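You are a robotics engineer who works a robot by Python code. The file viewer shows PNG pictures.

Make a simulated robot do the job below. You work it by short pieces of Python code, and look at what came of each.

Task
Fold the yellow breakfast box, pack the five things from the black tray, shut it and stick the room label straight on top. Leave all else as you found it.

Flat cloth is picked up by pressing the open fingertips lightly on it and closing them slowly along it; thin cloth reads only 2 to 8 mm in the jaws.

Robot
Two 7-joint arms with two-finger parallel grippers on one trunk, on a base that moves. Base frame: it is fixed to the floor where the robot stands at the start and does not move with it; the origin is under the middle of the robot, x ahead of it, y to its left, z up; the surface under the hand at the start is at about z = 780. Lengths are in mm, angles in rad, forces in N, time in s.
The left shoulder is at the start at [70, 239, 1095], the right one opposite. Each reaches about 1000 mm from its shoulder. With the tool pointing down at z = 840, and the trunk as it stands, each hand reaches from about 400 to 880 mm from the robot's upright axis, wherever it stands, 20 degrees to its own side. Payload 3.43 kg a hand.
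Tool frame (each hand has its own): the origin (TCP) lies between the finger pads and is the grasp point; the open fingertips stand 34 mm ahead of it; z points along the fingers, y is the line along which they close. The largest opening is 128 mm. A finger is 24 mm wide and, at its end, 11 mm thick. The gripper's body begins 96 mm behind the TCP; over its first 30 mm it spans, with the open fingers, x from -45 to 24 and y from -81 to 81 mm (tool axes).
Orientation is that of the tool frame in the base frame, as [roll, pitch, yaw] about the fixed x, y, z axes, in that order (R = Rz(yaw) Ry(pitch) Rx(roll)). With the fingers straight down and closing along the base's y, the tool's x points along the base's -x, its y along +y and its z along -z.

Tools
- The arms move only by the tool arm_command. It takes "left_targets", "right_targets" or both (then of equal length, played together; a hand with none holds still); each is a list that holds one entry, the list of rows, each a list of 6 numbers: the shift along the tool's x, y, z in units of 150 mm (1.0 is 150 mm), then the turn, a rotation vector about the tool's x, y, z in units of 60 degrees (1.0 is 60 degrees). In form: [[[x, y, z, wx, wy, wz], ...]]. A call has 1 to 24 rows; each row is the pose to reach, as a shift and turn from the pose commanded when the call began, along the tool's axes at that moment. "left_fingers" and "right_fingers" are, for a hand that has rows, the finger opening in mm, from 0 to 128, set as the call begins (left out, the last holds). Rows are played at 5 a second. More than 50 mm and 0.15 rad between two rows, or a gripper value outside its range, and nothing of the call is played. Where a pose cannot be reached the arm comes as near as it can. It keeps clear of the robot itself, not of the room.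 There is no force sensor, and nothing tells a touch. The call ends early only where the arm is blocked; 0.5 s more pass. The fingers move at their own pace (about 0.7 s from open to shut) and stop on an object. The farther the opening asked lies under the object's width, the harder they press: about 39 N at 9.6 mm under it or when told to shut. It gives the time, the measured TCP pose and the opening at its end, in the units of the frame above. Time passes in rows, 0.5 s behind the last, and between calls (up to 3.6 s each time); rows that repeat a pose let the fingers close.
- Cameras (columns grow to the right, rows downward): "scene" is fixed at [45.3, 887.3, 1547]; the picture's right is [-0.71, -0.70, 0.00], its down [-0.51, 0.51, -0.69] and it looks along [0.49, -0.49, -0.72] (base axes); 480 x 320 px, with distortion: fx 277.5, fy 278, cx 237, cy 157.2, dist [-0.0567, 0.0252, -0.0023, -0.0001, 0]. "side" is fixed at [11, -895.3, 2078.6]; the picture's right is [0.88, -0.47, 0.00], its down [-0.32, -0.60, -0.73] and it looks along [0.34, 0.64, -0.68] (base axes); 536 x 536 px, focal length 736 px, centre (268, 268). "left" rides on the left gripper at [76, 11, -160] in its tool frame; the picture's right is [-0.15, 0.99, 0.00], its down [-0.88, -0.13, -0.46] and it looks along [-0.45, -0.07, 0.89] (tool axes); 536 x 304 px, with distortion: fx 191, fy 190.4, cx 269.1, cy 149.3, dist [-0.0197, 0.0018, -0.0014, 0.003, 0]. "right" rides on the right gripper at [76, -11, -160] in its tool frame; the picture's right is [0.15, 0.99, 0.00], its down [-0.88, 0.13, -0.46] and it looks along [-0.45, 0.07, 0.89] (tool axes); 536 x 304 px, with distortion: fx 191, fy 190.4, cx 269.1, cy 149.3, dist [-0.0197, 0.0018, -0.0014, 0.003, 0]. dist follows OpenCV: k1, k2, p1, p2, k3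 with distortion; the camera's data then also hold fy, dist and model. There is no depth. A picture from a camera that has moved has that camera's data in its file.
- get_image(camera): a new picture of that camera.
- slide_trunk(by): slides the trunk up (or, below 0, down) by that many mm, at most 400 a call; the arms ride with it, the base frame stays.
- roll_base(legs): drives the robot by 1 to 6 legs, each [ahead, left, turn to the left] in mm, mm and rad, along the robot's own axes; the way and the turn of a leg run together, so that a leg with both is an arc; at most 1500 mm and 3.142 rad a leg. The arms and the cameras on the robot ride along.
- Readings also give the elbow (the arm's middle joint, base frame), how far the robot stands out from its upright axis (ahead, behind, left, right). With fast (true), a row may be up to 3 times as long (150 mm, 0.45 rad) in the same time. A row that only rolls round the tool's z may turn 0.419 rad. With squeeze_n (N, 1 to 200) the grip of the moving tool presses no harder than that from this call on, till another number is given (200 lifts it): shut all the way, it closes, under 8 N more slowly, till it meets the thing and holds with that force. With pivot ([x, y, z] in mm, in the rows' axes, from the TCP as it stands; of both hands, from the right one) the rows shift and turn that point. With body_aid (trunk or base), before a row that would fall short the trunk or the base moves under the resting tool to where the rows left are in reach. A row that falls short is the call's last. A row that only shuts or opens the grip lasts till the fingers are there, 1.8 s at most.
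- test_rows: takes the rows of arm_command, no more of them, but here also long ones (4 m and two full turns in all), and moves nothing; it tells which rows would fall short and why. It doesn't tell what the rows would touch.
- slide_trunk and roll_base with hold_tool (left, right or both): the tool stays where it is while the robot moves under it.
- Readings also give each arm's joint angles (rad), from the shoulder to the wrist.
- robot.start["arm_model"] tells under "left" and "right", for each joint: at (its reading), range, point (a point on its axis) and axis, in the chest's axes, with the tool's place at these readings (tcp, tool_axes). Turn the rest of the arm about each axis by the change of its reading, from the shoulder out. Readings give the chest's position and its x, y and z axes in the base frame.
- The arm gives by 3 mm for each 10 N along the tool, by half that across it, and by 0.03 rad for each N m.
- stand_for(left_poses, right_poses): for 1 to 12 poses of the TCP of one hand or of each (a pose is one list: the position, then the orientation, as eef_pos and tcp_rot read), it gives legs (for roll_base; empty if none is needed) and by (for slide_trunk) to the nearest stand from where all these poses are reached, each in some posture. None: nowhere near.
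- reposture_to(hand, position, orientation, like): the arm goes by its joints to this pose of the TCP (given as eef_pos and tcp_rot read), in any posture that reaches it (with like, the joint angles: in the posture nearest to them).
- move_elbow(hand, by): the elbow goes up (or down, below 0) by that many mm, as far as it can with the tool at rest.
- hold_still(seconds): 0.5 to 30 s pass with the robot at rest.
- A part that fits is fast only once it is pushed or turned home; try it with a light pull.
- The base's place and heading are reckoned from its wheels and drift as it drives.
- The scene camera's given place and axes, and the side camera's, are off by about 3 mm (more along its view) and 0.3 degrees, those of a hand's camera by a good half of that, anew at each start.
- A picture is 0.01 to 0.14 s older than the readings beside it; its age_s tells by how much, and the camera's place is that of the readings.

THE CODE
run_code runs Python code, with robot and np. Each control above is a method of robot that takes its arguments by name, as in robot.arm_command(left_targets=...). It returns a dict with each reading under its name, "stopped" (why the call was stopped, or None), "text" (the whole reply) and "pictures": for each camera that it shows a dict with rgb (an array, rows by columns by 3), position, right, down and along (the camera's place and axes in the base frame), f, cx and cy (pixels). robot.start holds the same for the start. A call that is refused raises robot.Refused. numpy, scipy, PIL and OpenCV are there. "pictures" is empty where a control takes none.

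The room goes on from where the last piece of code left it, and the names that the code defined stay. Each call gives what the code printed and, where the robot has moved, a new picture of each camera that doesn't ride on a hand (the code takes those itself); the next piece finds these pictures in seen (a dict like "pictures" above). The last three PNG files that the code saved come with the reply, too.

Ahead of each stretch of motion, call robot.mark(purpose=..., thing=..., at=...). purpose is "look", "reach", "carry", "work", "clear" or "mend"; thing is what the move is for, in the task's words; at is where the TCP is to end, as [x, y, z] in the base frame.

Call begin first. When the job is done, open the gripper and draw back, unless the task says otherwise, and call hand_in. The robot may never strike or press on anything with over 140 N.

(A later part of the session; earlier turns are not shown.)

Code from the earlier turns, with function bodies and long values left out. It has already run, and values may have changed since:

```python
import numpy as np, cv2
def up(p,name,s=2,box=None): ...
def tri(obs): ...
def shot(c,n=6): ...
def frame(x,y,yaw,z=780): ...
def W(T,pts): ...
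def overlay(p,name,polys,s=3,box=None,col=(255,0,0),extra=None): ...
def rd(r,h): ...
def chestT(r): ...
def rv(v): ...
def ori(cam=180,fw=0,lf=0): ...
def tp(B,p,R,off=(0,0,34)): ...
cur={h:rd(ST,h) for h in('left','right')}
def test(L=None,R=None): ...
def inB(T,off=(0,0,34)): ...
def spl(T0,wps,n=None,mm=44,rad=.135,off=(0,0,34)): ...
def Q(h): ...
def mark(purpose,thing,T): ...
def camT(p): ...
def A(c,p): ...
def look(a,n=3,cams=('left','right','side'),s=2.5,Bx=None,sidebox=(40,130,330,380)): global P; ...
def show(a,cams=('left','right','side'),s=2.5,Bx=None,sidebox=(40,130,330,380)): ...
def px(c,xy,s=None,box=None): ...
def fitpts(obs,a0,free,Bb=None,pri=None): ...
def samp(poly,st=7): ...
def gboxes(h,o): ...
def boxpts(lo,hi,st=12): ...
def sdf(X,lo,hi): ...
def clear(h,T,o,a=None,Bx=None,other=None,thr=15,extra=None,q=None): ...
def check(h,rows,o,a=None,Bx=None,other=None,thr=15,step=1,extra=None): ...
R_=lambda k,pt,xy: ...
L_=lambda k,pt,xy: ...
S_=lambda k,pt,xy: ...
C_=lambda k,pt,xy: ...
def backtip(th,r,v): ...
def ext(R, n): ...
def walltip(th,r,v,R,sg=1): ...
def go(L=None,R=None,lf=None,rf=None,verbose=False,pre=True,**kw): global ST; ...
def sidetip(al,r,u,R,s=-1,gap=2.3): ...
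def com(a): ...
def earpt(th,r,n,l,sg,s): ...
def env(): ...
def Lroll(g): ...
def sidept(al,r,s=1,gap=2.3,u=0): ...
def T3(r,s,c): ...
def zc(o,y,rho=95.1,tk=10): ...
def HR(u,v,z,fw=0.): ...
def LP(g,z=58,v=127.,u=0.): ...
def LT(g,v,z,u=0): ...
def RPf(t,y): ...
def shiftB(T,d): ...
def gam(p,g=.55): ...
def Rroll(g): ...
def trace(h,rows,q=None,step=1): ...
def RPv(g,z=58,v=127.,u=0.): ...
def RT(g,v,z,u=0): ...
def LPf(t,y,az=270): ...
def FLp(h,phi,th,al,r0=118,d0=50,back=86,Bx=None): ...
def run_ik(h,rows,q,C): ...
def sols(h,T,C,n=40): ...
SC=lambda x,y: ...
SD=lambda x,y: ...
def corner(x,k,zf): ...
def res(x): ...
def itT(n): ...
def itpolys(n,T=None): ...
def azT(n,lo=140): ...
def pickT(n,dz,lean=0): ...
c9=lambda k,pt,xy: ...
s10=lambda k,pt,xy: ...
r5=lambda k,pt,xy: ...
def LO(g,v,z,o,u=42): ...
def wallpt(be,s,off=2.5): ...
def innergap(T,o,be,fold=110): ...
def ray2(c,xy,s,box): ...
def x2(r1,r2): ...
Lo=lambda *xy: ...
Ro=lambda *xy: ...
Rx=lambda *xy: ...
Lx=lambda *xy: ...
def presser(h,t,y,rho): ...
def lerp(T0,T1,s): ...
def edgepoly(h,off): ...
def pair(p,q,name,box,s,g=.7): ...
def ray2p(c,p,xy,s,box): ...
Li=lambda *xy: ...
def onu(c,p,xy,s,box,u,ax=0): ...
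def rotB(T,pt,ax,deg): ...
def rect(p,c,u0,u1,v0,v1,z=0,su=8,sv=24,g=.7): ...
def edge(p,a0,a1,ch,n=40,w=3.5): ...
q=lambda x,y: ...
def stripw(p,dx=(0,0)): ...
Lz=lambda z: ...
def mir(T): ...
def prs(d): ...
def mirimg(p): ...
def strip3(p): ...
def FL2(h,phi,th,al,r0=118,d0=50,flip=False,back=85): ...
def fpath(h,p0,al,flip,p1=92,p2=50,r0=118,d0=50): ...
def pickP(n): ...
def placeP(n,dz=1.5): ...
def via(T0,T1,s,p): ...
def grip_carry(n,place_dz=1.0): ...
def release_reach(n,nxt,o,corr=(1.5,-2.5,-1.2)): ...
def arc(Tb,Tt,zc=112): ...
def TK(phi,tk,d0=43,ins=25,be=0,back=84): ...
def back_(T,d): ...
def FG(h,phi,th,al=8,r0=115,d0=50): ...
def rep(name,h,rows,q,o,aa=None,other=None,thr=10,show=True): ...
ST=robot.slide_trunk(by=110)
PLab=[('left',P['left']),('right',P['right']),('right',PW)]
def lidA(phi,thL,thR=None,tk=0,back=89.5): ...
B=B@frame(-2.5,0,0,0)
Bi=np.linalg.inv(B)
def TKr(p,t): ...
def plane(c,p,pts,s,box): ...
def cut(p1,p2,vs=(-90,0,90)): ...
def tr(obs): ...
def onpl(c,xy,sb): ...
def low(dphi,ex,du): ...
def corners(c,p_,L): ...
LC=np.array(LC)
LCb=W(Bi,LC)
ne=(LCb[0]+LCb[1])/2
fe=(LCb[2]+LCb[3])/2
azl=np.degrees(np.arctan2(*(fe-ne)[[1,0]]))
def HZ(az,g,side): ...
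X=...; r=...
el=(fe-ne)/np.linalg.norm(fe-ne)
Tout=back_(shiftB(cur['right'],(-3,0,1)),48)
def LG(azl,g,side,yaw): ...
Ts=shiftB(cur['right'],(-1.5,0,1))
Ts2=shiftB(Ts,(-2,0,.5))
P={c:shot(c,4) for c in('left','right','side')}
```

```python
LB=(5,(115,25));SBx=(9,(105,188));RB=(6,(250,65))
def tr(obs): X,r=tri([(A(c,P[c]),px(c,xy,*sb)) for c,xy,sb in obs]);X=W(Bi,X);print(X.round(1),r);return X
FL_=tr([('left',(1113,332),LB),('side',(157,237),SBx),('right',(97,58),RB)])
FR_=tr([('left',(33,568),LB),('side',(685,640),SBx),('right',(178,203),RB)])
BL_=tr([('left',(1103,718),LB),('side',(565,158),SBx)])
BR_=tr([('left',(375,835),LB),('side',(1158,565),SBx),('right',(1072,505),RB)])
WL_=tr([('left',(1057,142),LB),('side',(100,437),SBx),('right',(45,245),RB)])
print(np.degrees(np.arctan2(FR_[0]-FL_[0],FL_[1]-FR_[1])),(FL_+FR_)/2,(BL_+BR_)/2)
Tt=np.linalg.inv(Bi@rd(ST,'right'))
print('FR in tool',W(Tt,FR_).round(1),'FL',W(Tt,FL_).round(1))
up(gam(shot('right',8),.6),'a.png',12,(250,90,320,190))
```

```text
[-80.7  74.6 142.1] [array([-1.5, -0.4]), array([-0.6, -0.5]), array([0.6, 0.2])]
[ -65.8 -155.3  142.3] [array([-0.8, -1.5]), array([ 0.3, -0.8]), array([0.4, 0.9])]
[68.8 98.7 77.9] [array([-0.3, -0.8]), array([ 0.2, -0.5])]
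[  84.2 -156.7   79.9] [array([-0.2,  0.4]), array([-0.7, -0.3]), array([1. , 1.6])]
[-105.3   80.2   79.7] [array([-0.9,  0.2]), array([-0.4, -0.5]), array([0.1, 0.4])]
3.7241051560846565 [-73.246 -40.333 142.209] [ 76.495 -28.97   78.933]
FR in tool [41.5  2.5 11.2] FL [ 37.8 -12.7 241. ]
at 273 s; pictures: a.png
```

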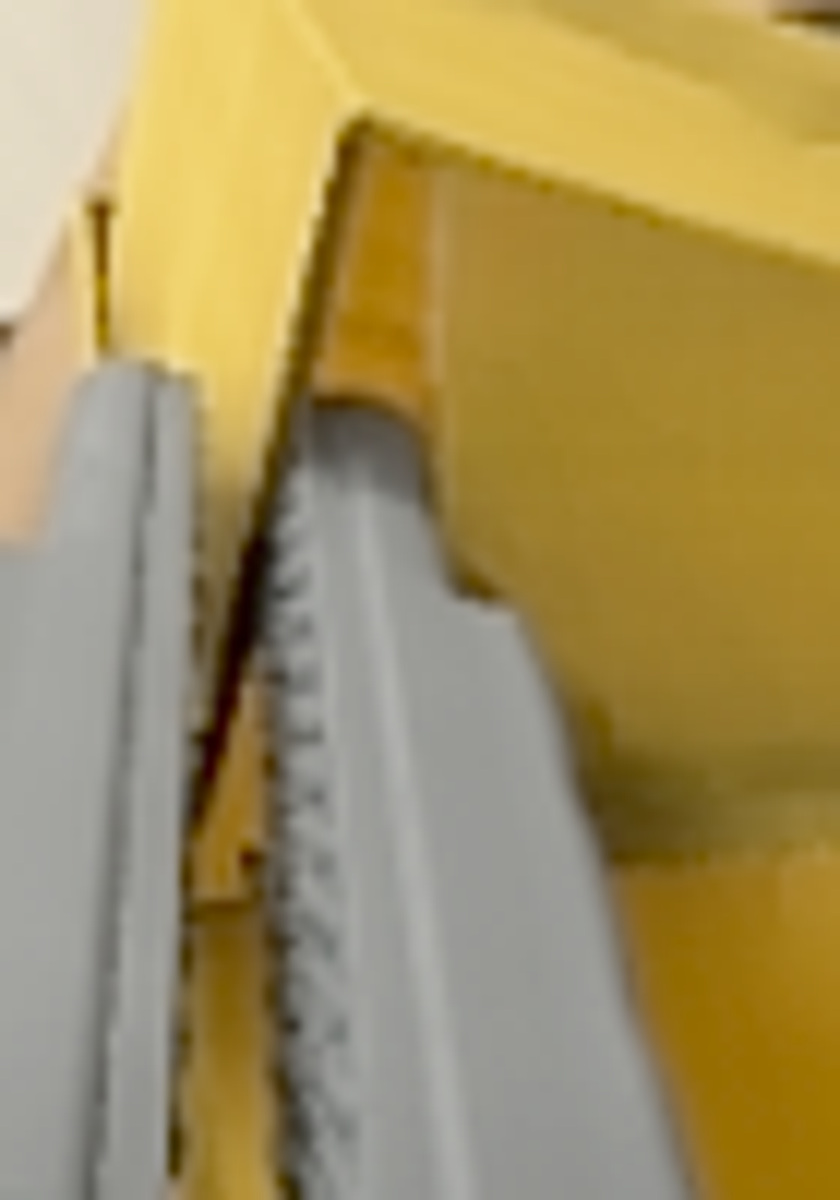

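```python
T0=cur['right'];c=inB(T0)
T1=shiftB(rotB(rotB(T0,c,(0,0,1),3.7),c,(0,-1,0),-5),(-4.3,0,-1.2))
mark('mend','tuck flap of the lid',back_(T1,40))
go(None,[T1,T1,back_(T1,13)],rf=17)
P={c:shot(c,4) for c in('left','right','side')}
up(gam(P['left'],.8),'a.png',5,(115,25,405,215))
up(gam(P['right'],.7),'c.png',6,(250,65,445,225))
```

```text
t 274.7 left tip [-45.7   4.6 136.1] err [-1.7  0.6  1.1] rot [-0.001 -0.003 -0.001] op 30.0 [ 1.55  0.34 -1.57  1.86  1.44 -1.57  1.56]
t 274.7 right tip [ -81.6 -146.2  100.4] err [-1.  -2.2  0.9] rot [-0.004  0.005  0.   ] op 17.5 [ 0.69  0.85 -1.03  1.48 -0.43  1.16 -1.5 ]
at 275 s; pictures: scene, side, a.png, c.png
```

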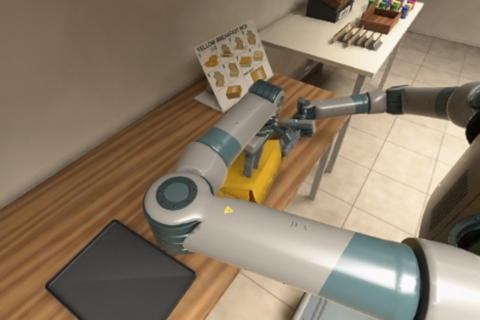

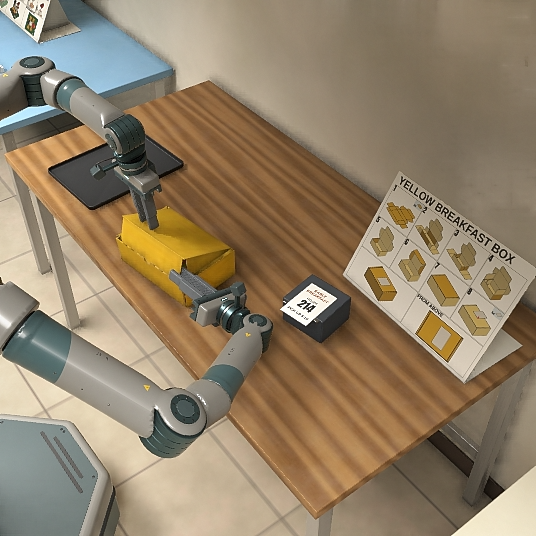

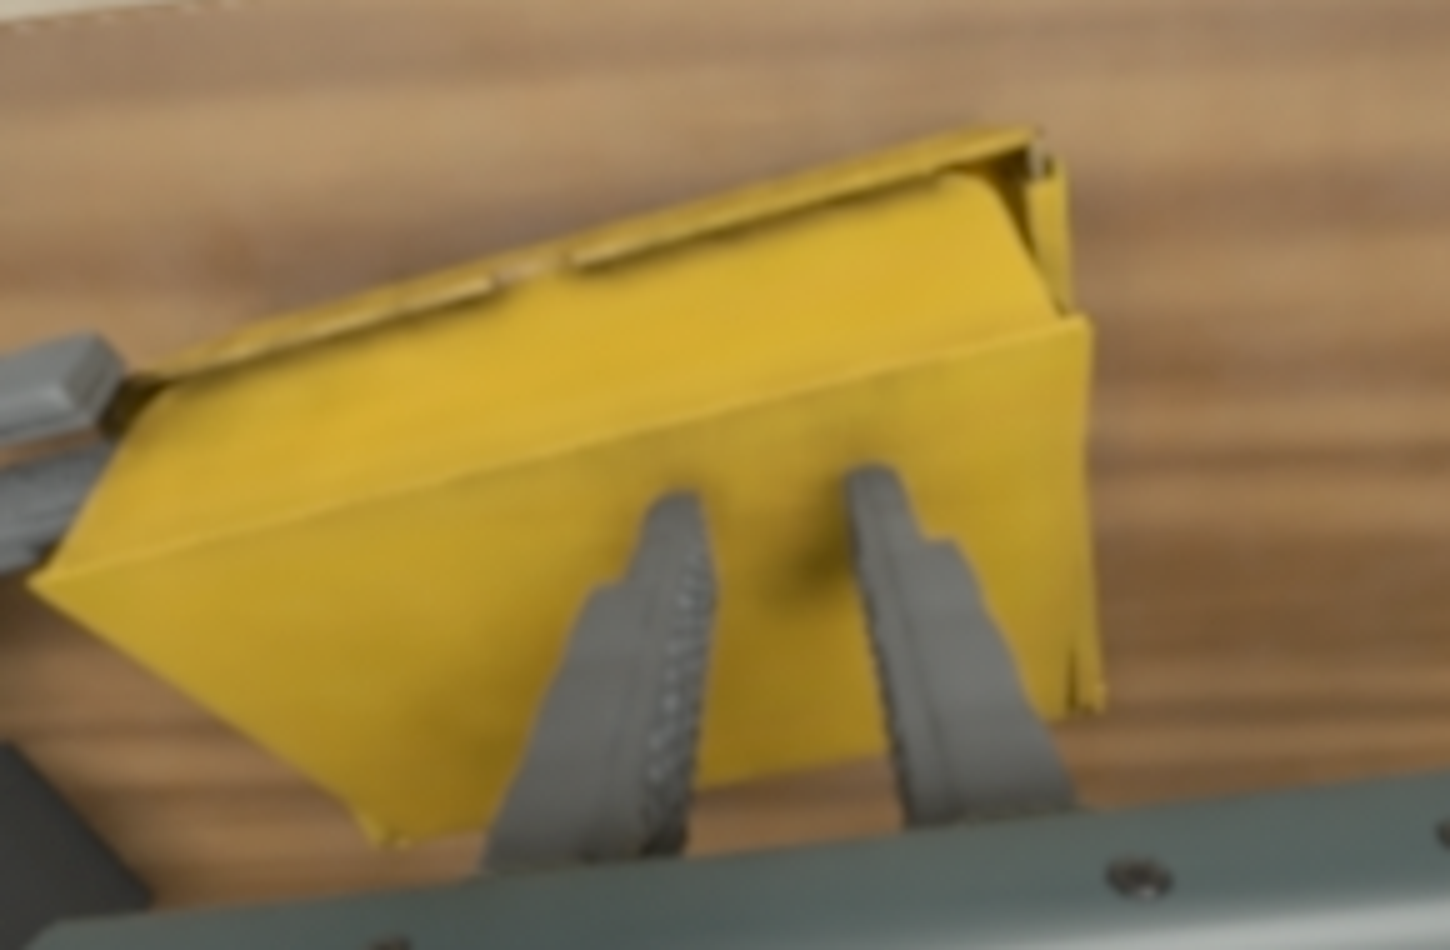

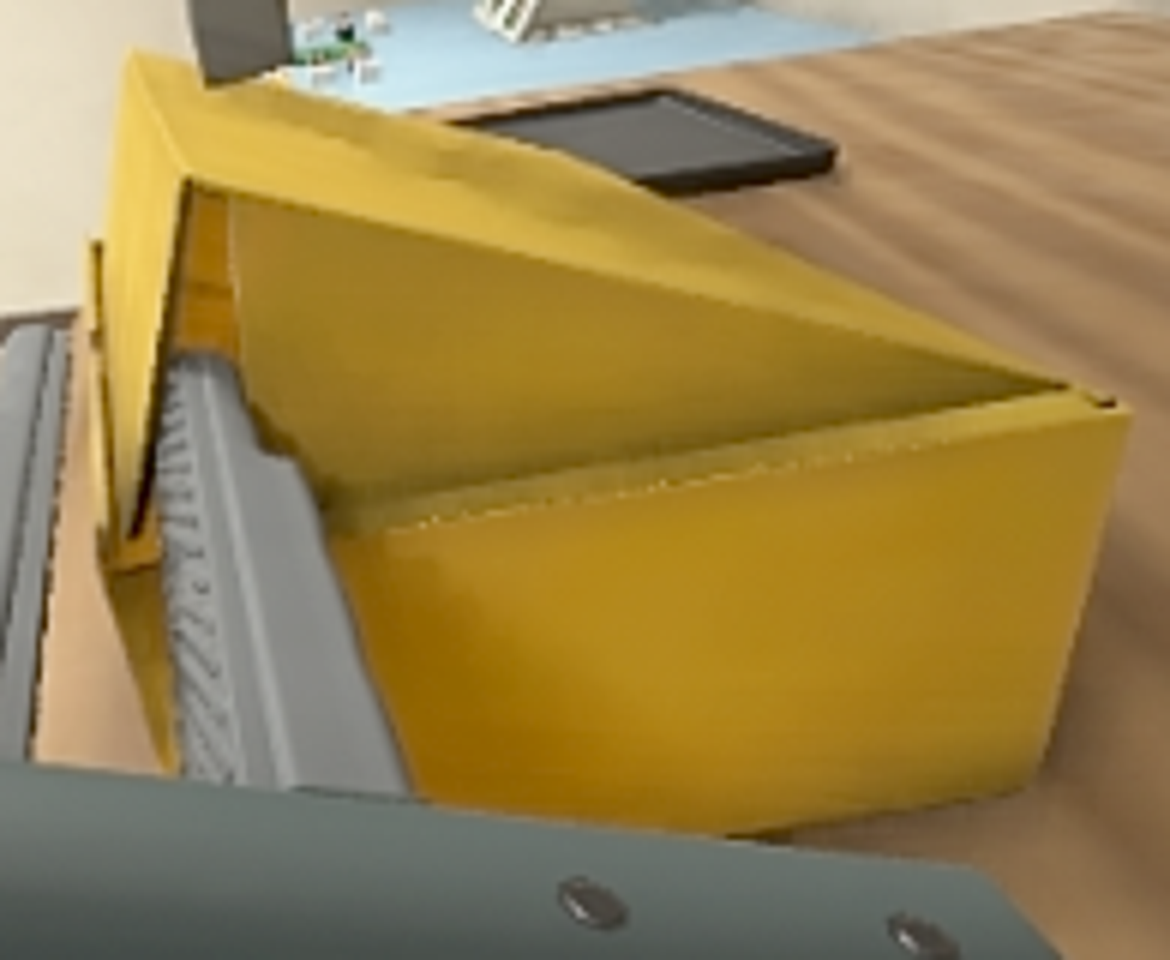

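```python
Bx=B@frame(-4.5,-36,np.radians(5.3),0)
YAW=32
G=tp(B,ne+12.5*el+[0,3,0],HZ(azl+YAW,7,1));Gp=back_(G,42)
T0=cur['right'];Tout=back_(T0,38)
mid=tp(B,(-62,-310,128),rv([-10,5,0])@(Bi@lerp(Tout,Gp,.5))[:3,:3])
Rr=[back_(T0,14)]+spl(back_(T0,14),[Tout,mid,Gp],rad=.14)
C2=chestT(ST);qs,w,mm,pt=run_ik('right',Rr+[G],Q('right'),C2);print(len(Rr),w,mm,np.abs(qs[:,5]).min(),qs[-1].round(2))
check('right',Rr+[G],17,lidA(21,88,88,92),Bx,thr=14,step=2)
L0=cur['left'];Le=shiftB(L0,(-9.5,-1,76-inB(L0)[2]))
Lr=[L0]*3+[shiftB(L0,(-9.5*(1-(1-s)**1.8),-s,(76-inB(L0)[2])*s)) for s in(.1,.25,.42,.6,.76,.9,1)]
print([inB(T).round() for T in Lr[3:]]);test(Lr+[Lr[-1]]*(len(Rr)-len(Lr)),Rr);
```

```text
16 0.08038959614883426 0.10675106219584807 0.5328173603988795 [ 0.19  0.64  0.09  1.44 -1.23  0.93 -2.87]
0 [ -80. -158.   99.] f+/bR:-1 f+/oR:-1 f+/iR:-0 f+/feR:3 f+/dR:4 f+/tuck:6 f+/front:9
2 [ -75. -218.  102.] 
4 [ -71. -254.  113.] 
6 [ -67. -283.  124.] 
8 [ -61. -314.  128.] 
10 [ -46. -349.  123.] 
12 [ -20. -384.  109.] 
14 [  12. -418.   90.] 
16 [  61. -409.   73.] f-/label:4 F-/label:9 f+/label:10 body/table:11
[array([-46.,   4., 129.]), array([-48.,   4., 120.]), array([-50.,   4., 110.]), array([-52.,   3., 100.]), array([-53.,   3.,  90.]), array([-53.,   3.,  82.]), array([-53.,   3.,  76.])]
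every row is in reach
at 275 s; pictures: scene, side
```

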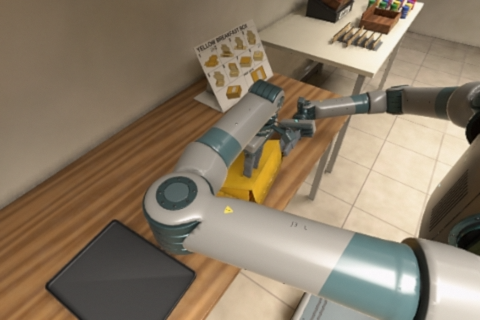

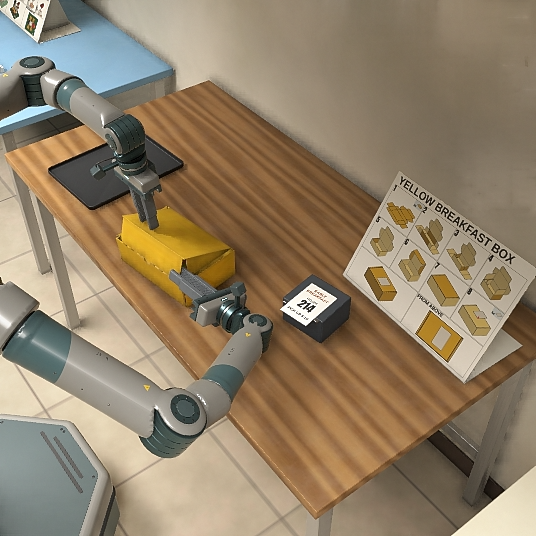

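```python
Ta=shiftB(back_(T0,14),(0,0,1.5));Tout=shiftB(back_(T0,38),(0,0,3))
Rr=[Ta]+spl(Ta,[Tout,mid,Gp],rad=.14)
mark('work','lid of the box',Lr[-1])
go(Lr,Rr)
aa=lidA(0,88,88,87)
look(aa,4,('left','right','side'),Bx=Bx,sidebox=(90,160,370,380))
```

```text
t 278.6 left tip [-56.7   4.8  78.7] err [-3.2  1.8  2.7] rot [ 0.001 -0.002  0.001] op 30.0 [ 1.48  0.34 -1.64  1.87  1.35 -1.5   1.59]
t 278.6 right tip [  29.1 -439.2   79.7] err [ 0.1 -3.6  1.5] rot [-0.004  0.006  0.002] op 17.6 [ 0.1   0.86 -0.05  1.47 -0.9   0.79 -3.01]
at 279 s; pictures: scene, side, a.png, b.png, c.png
```

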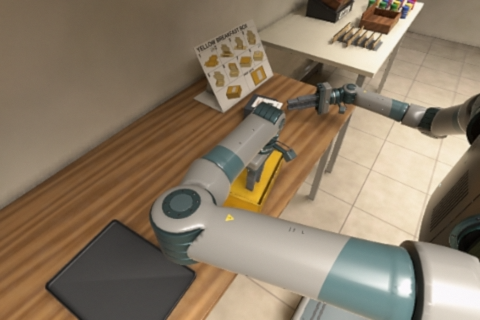

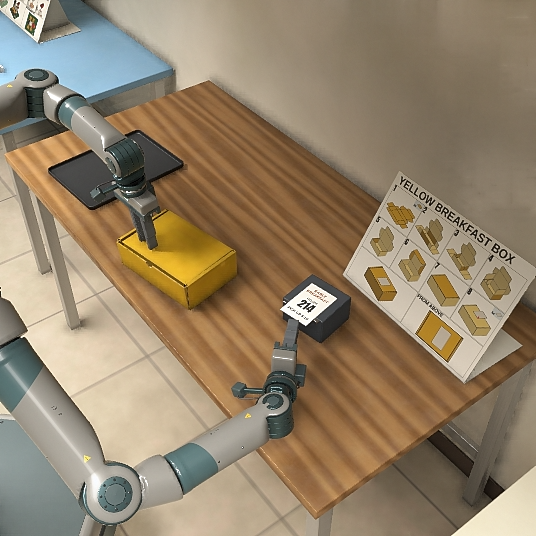

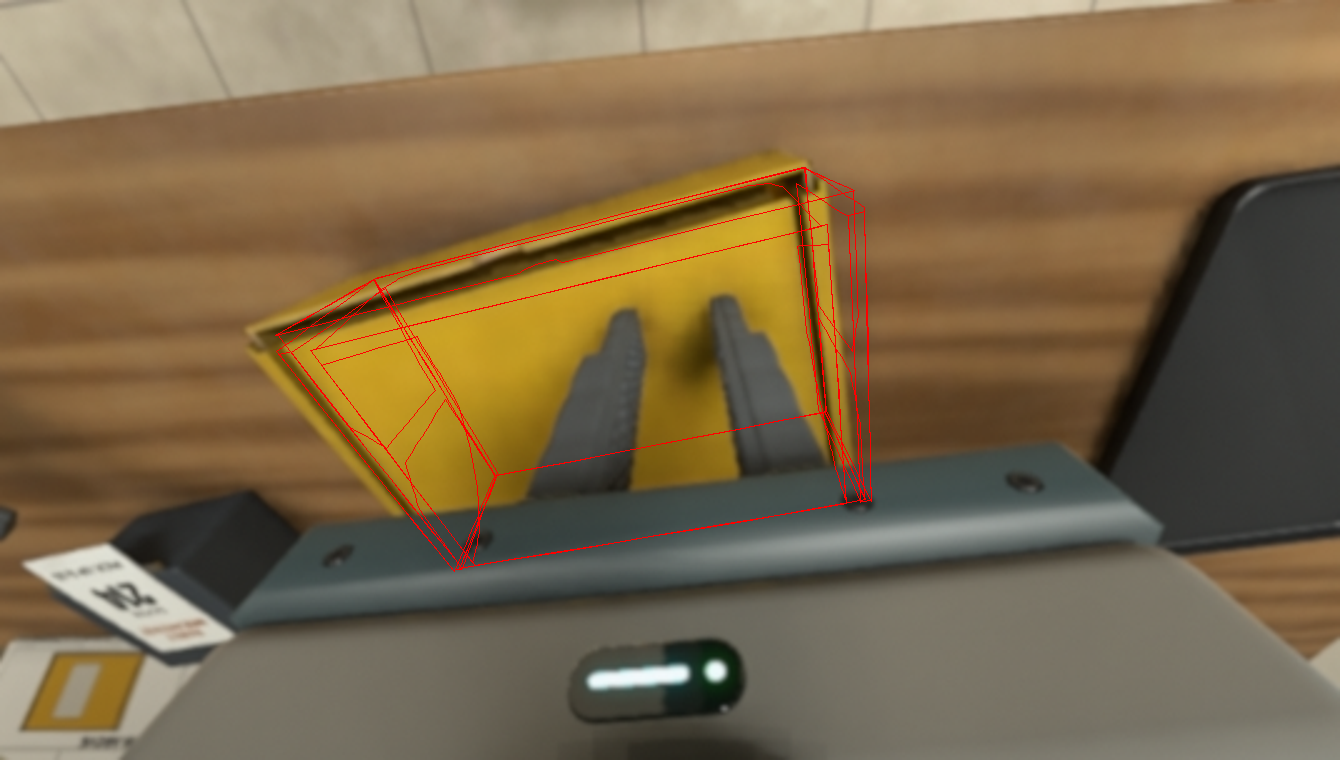

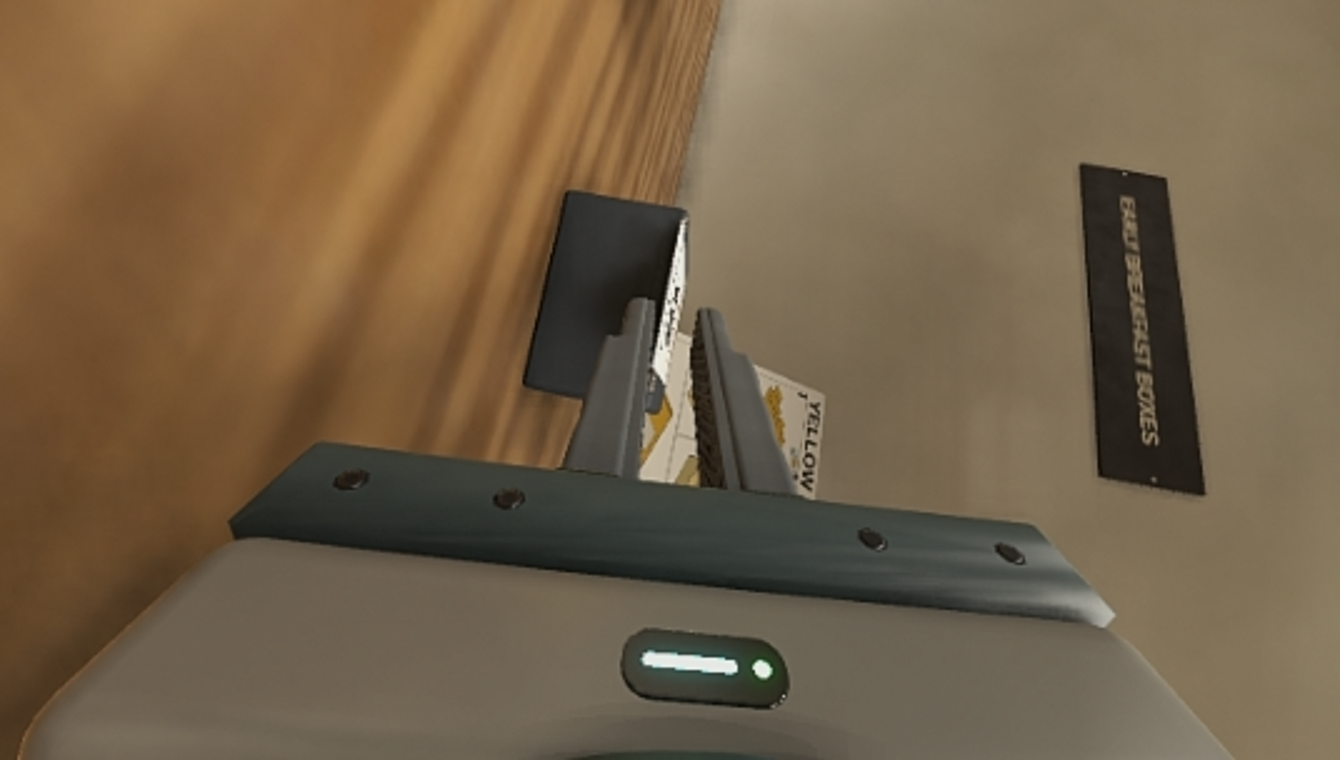

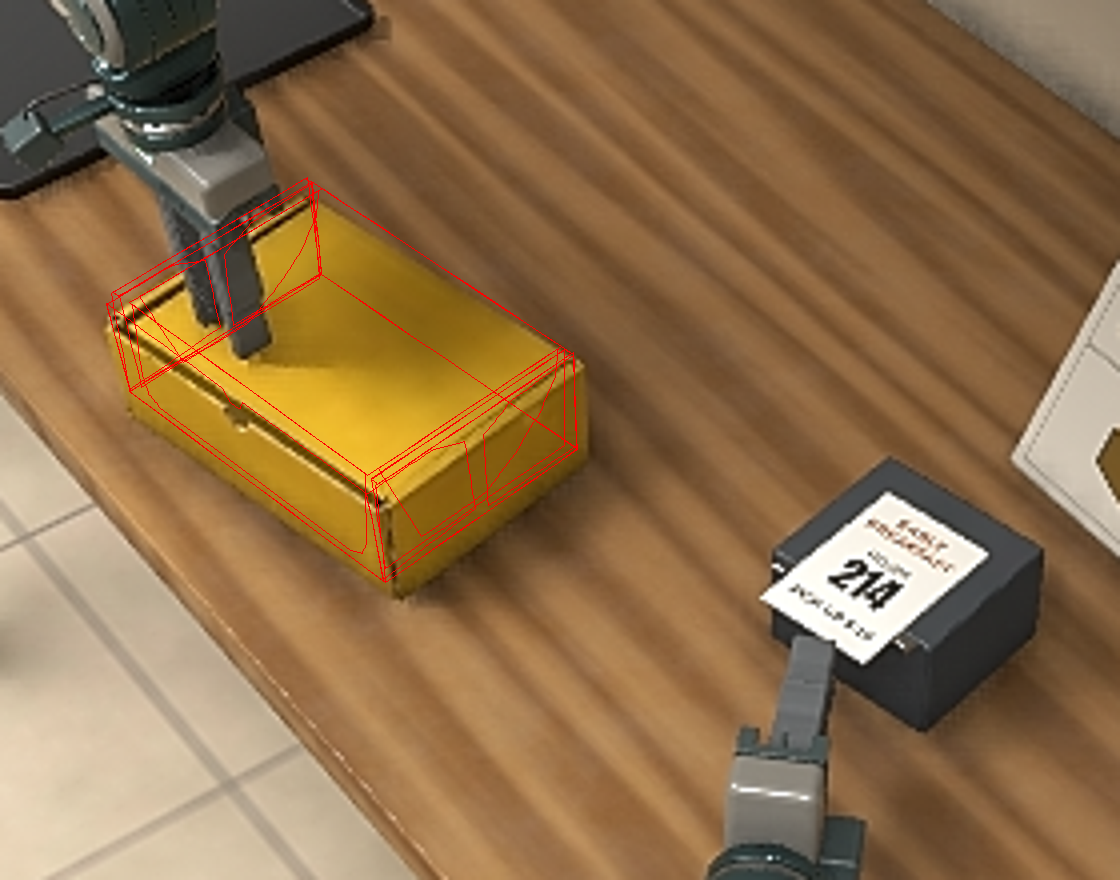

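```python
Pr=shot('right',6)
overlay(A('right',gam(Pr,.8)),'a.png',[LC],12,(235,70,320,180))
Tt=np.linalg.inv(rd(ST,'right'));print(W(Tt,LC).round(1))
overlay(A('side',shot('side',6)),'b.png',[LC,W(rd(ST,'right'),[[12,19.5,34],[-12,19.5,34],[-12,19.5,0],[12,19.5,0]])],14,(270,272,355,345))
```

```text
[[ 39.   -0.4  86.4]
 [-24.8  -4.9  45.5]
 [-85.3   8.9 141.1]
 [-21.8  13.3 182.1]]
at 279 s; pictures: a.png, b.png
```

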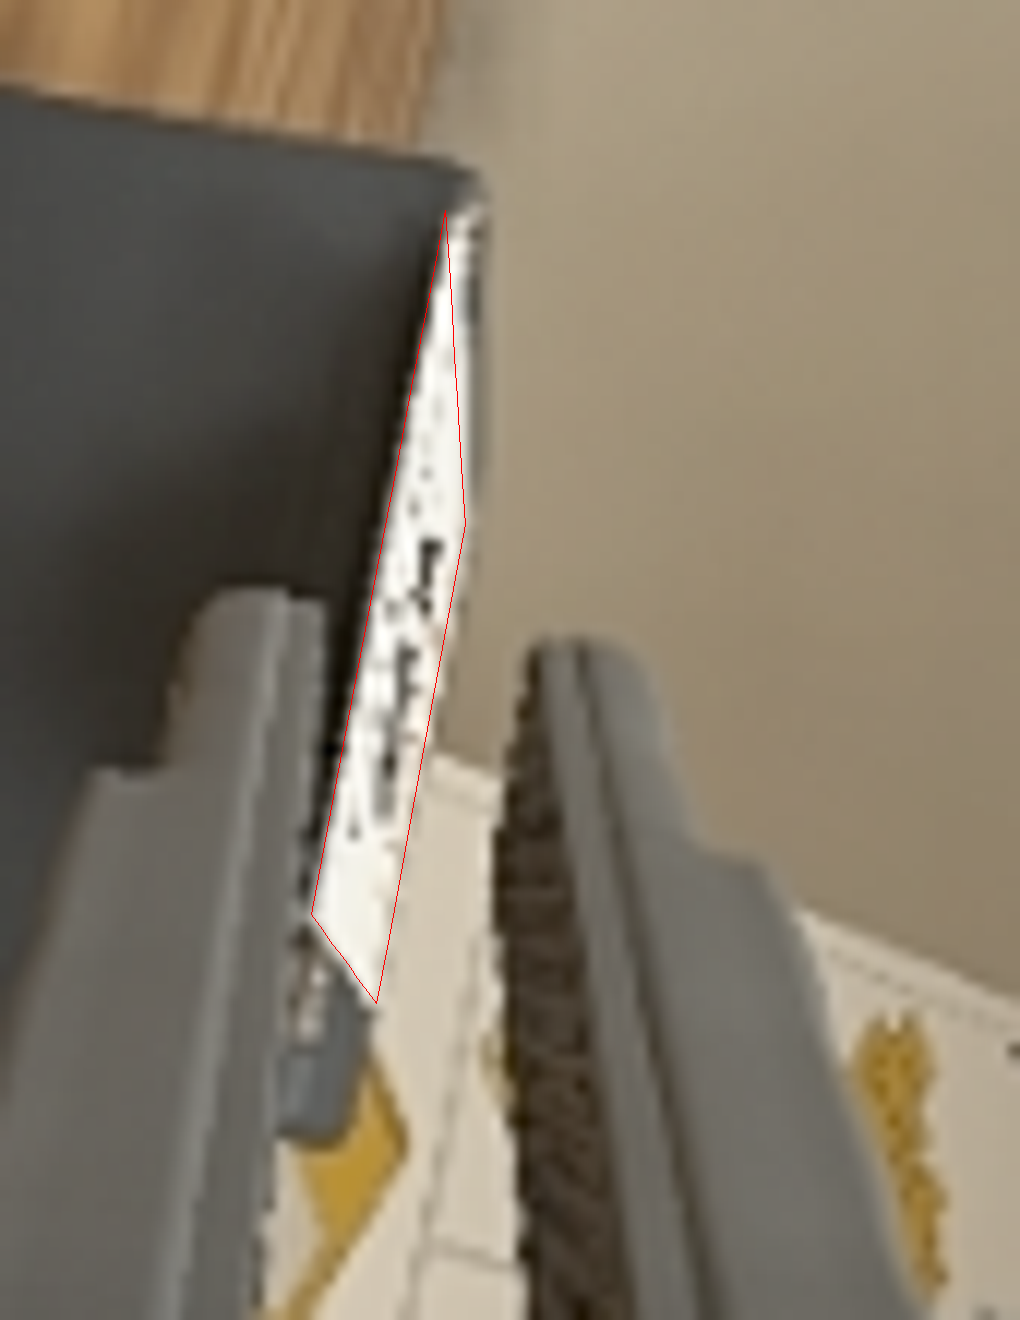

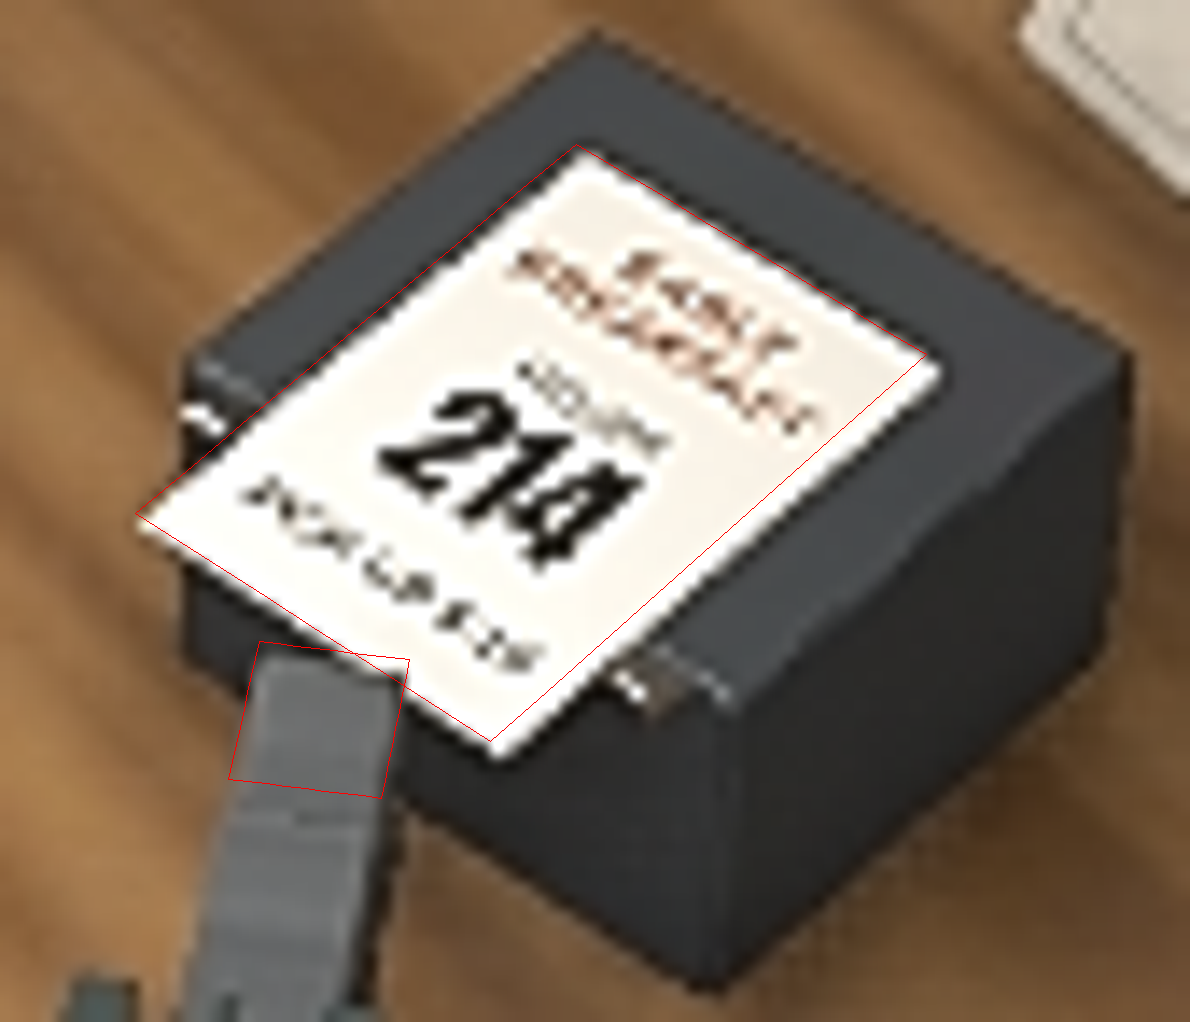

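```python
G=tp(B,ne+12.5*el+[0,5.5,-2],HZ(azl+YAW,6,1))
Rr=[lerp(cur['right'],G,s) for s in(.3,.65,.9,1)]
L0=cur['left'];THv=tp(B,(22,-50,160),ori(187,0,0))
Lr=[shiftB(L0,(0,0,-4.5))]*2+spl(shiftB(L0,(0,0,-4.5)),[shiftB(L0,(0,0,25)),THv],n=5)
mark('reach','room label',G)
go(Lr,Rr,rf=22)
P={c:shot(c,6) for c in('left','right','side','scene')}
up(gam(P['left'],.8),'a.png',5,(135,25,405,215))
up(gam(P['side'],.8),'b.png',6,(105,190,360,365))
overlay(A('right',gam(P['right'],.8)),'c.png',[LC],8,(225,50,330,190))
print(W(np.linalg.inv(rd(ST,'right')),LC).round(1))
```

```text
t 280.6 left tip [ 16.8 -48.1 161. ] err [-5.2  1.9  1. ] rot [-0.004  0.002 -0.005] op 30.0 [ 1.57  0.18 -1.52  1.43  1.56 -1.62  1.42]
t 280.6 right tip [  59.3 -409.8   73.2] err [-1.8 -3.2  2. ] rot [-0.005  0.007 -0.   ] op 22.5 [ 0.18  0.76 -0.06  1.44 -1.02  0.8  -2.96]
[[ 35.7   0.5  43.8]
 [-28.2  -3.3   3. ]
 [-88.5   9.   98.9]
 [-24.9  12.7 139.8]]
at 281 s; pictures: scene, side, a.png, b.png, c.png
```

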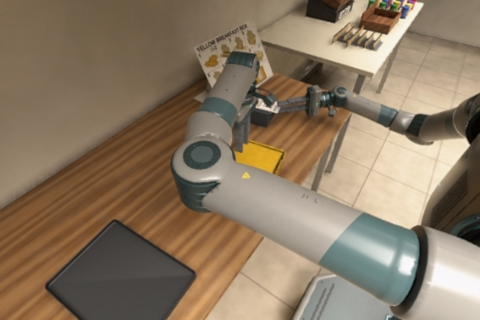

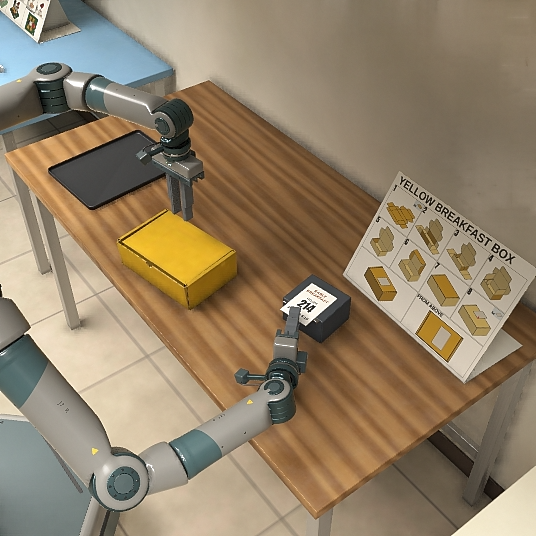

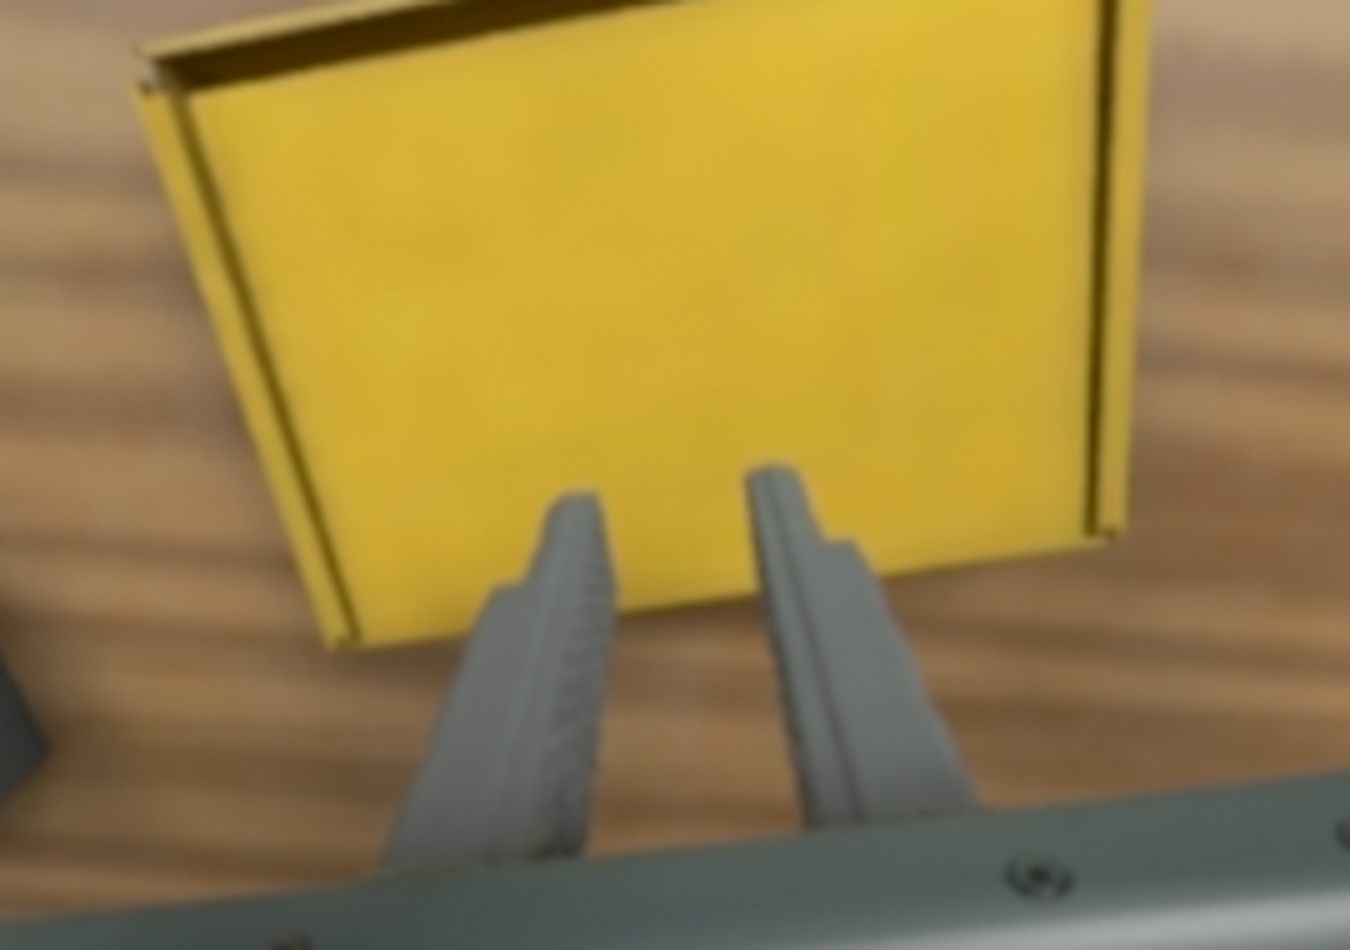

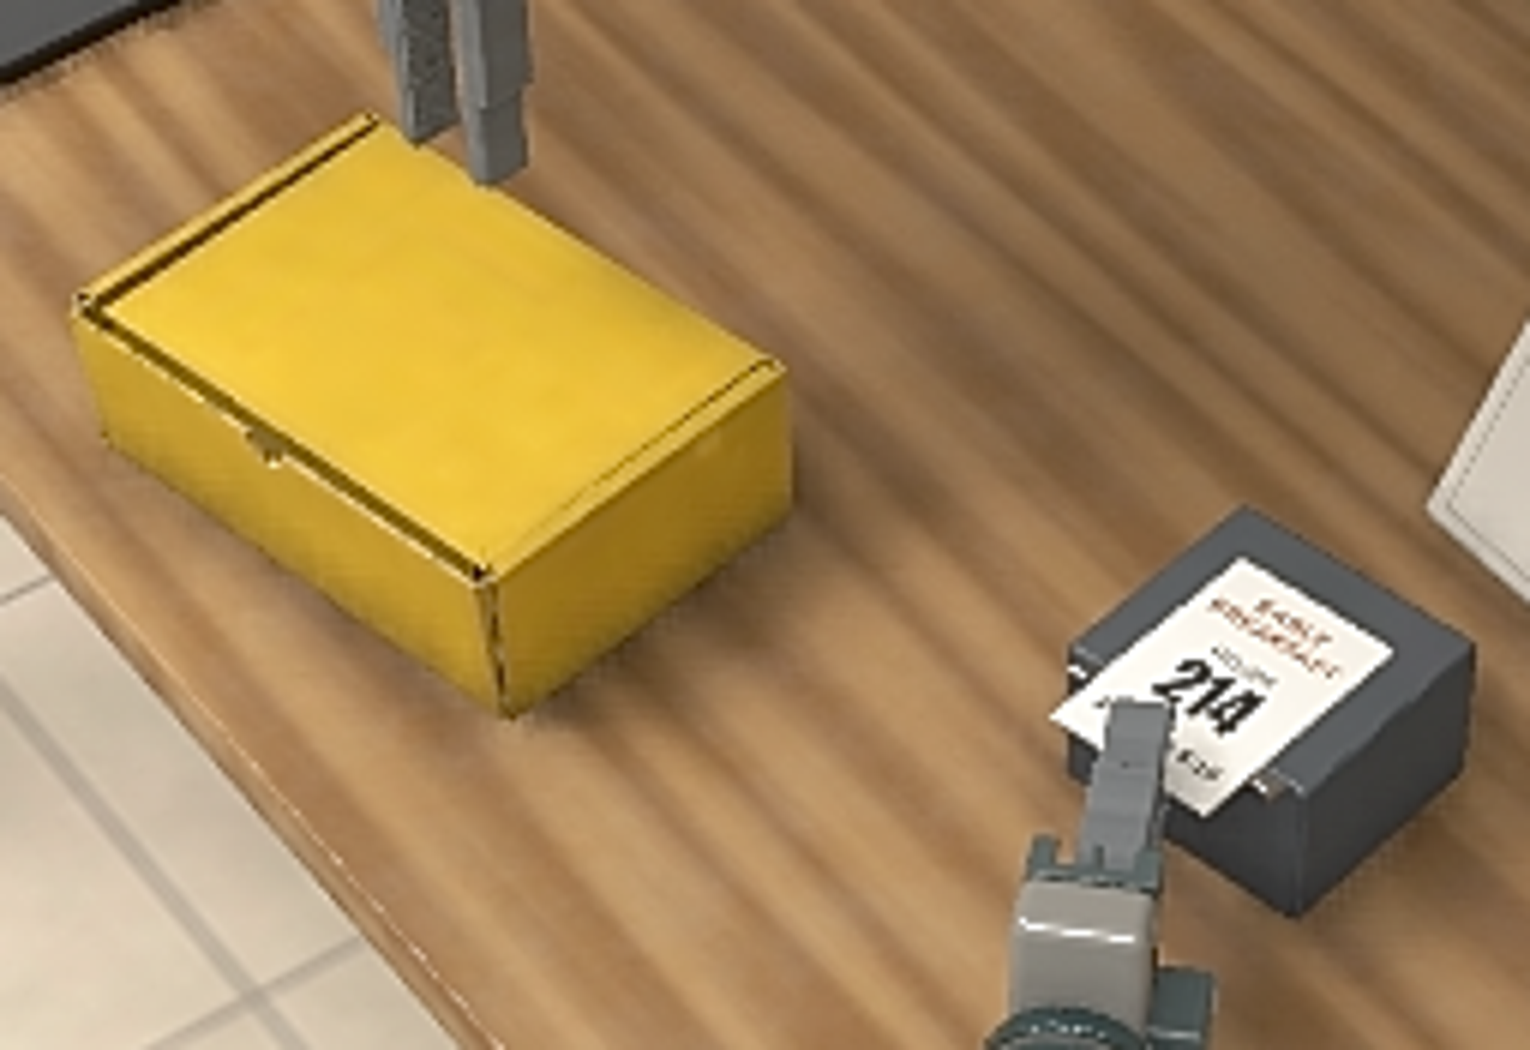

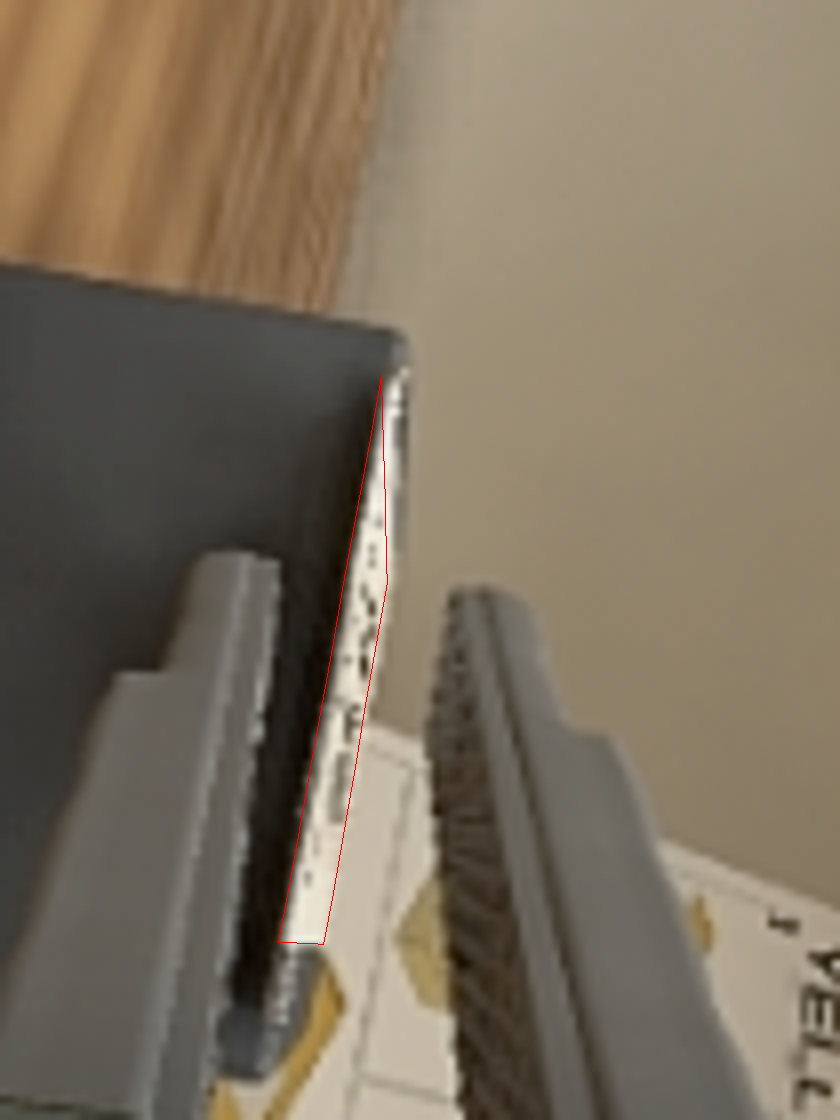

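```python
LB=(5,(135,25));SBx=(6,(105,190))
BR_=tr([('left',(330,650),LB),('side',(787,370),SBx)])
BL_=tr([('left',(1127,537),LB),('side',(368,112),SBx)])
FRw=tr([('left',(135,85),LB),('side',(497,585),SBx)])
for z in(83,):
    pts=[onu('left',P['left'],xy,*LB,z,2) for xy in[(330,650),(1127,537),(135,85),(1150,5),(190,98),(660,3)]];print(pts)
    print('yaw right wall',np.degrees(np.arctan2(*(pts[0]-pts[2])[[1,0]])),'left wall',np.degrees(np.arctan2(*(pts[1]-pts[3])[[1,0]])),'back',np.degrees(np.arctan2(pts[0][0]-pts[1][0],pts[1][1]-pts[0][1])))
    pts=[onu('side',P['side'],xy,*SBx,z,2) for xy in[(787,370),(368,112),(497,585),(78,292)]];print(pts)
```

```text
[  87.6 -164.6   78.8] [array([-0. ,  0.2]), array([-0.1,  0.1])]
[57.7 93.5 74.2] [array([-0.4,  0.8]), array([-0.5,  0.2])]
[ -77.2 -185.4   76.5] [array([-0.2,  1.1]), array([-0.5,  0.2])]
[array([  84.9, -162.7,   83. ]), array([52.7, 89.5, 83. ]), array([ -78. , -181.4,   83. ]), array([-86.3,  70. ,  83. ]), array([ -74.5, -168.1,   83. ]), array([-90.3, -48.3,  83. ])]
yaw right wall 6.5485671805003 left wall 7.985780796633317 back 7.275956193582445
[array([  85.3, -168.1,   83. ]), array([53.4, 83.7, 83. ]), array([ -79.5, -191.4,   83. ]), array([-108.2,   64.3,   83. ])]
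at 281 s; pictures: none, as the robot has not moved
```

```python
LT_=W(np.linalg.inv(rd(ST,'right')),LC)
go(None,[cur['right']],rf=0,squeeze_n=20)
G=cur['right'];Tl1=shiftB(G,(-6,0,9));Tl2=shiftB(G,(-20,3,32))
mark('carry','room label',Tl2)
go(None,[Tl1,lerp(Tl1,Tl2,.5),Tl2])
P={c:shot(c,4) for c in('left','right','side','scene')}
Lf=LT_.copy();Lf[:,1]=0
overlay(A('side',P['side']),'b.png',[W(rd(ST,'right'),Lf)],12,(255,258,360,350))
overlay(A('right',gam(P['right'],.8)),'c.png',[W(rd(ST,'right'),Lf)],7,(195,50,330,200))
```

```text
t 282.2 left tip [ 17.  -48.2 160.8] err [-5.   1.8  0.8] rot [-0.005 -0.001 -0.005] op 30.0 [ 1.57  0.18 -1.52  1.44  1.56 -1.61  1.43]
t 282.2 right tip [  59.6 -410.2   75.4] err [-1.6 -3.6  4.3] rot [ 0.019  0.002 -0.001] op 0.4 [ 0.18  0.75 -0.04  1.44 -1.01  0.81 -2.97]
t 283.2 left tip [ 17.  -48.1 160.8] err [-5.   1.9  0.8] rot [-0.005 -0.001 -0.005] op 30.0 [ 1.57  0.18 -1.52  1.44  1.56 -1.61  1.43]
t 283.2 right tip [  40.4 -405.1  103.1] err [-0.8 -1.5  0. ] rot [-0.005  0.008 -0.003] op 0.3 [ 0.12  0.82 -0.03  1.57 -1.03  0.74 -2.88]
at 283 s; pictures: scene, side, b.png, c.png
```

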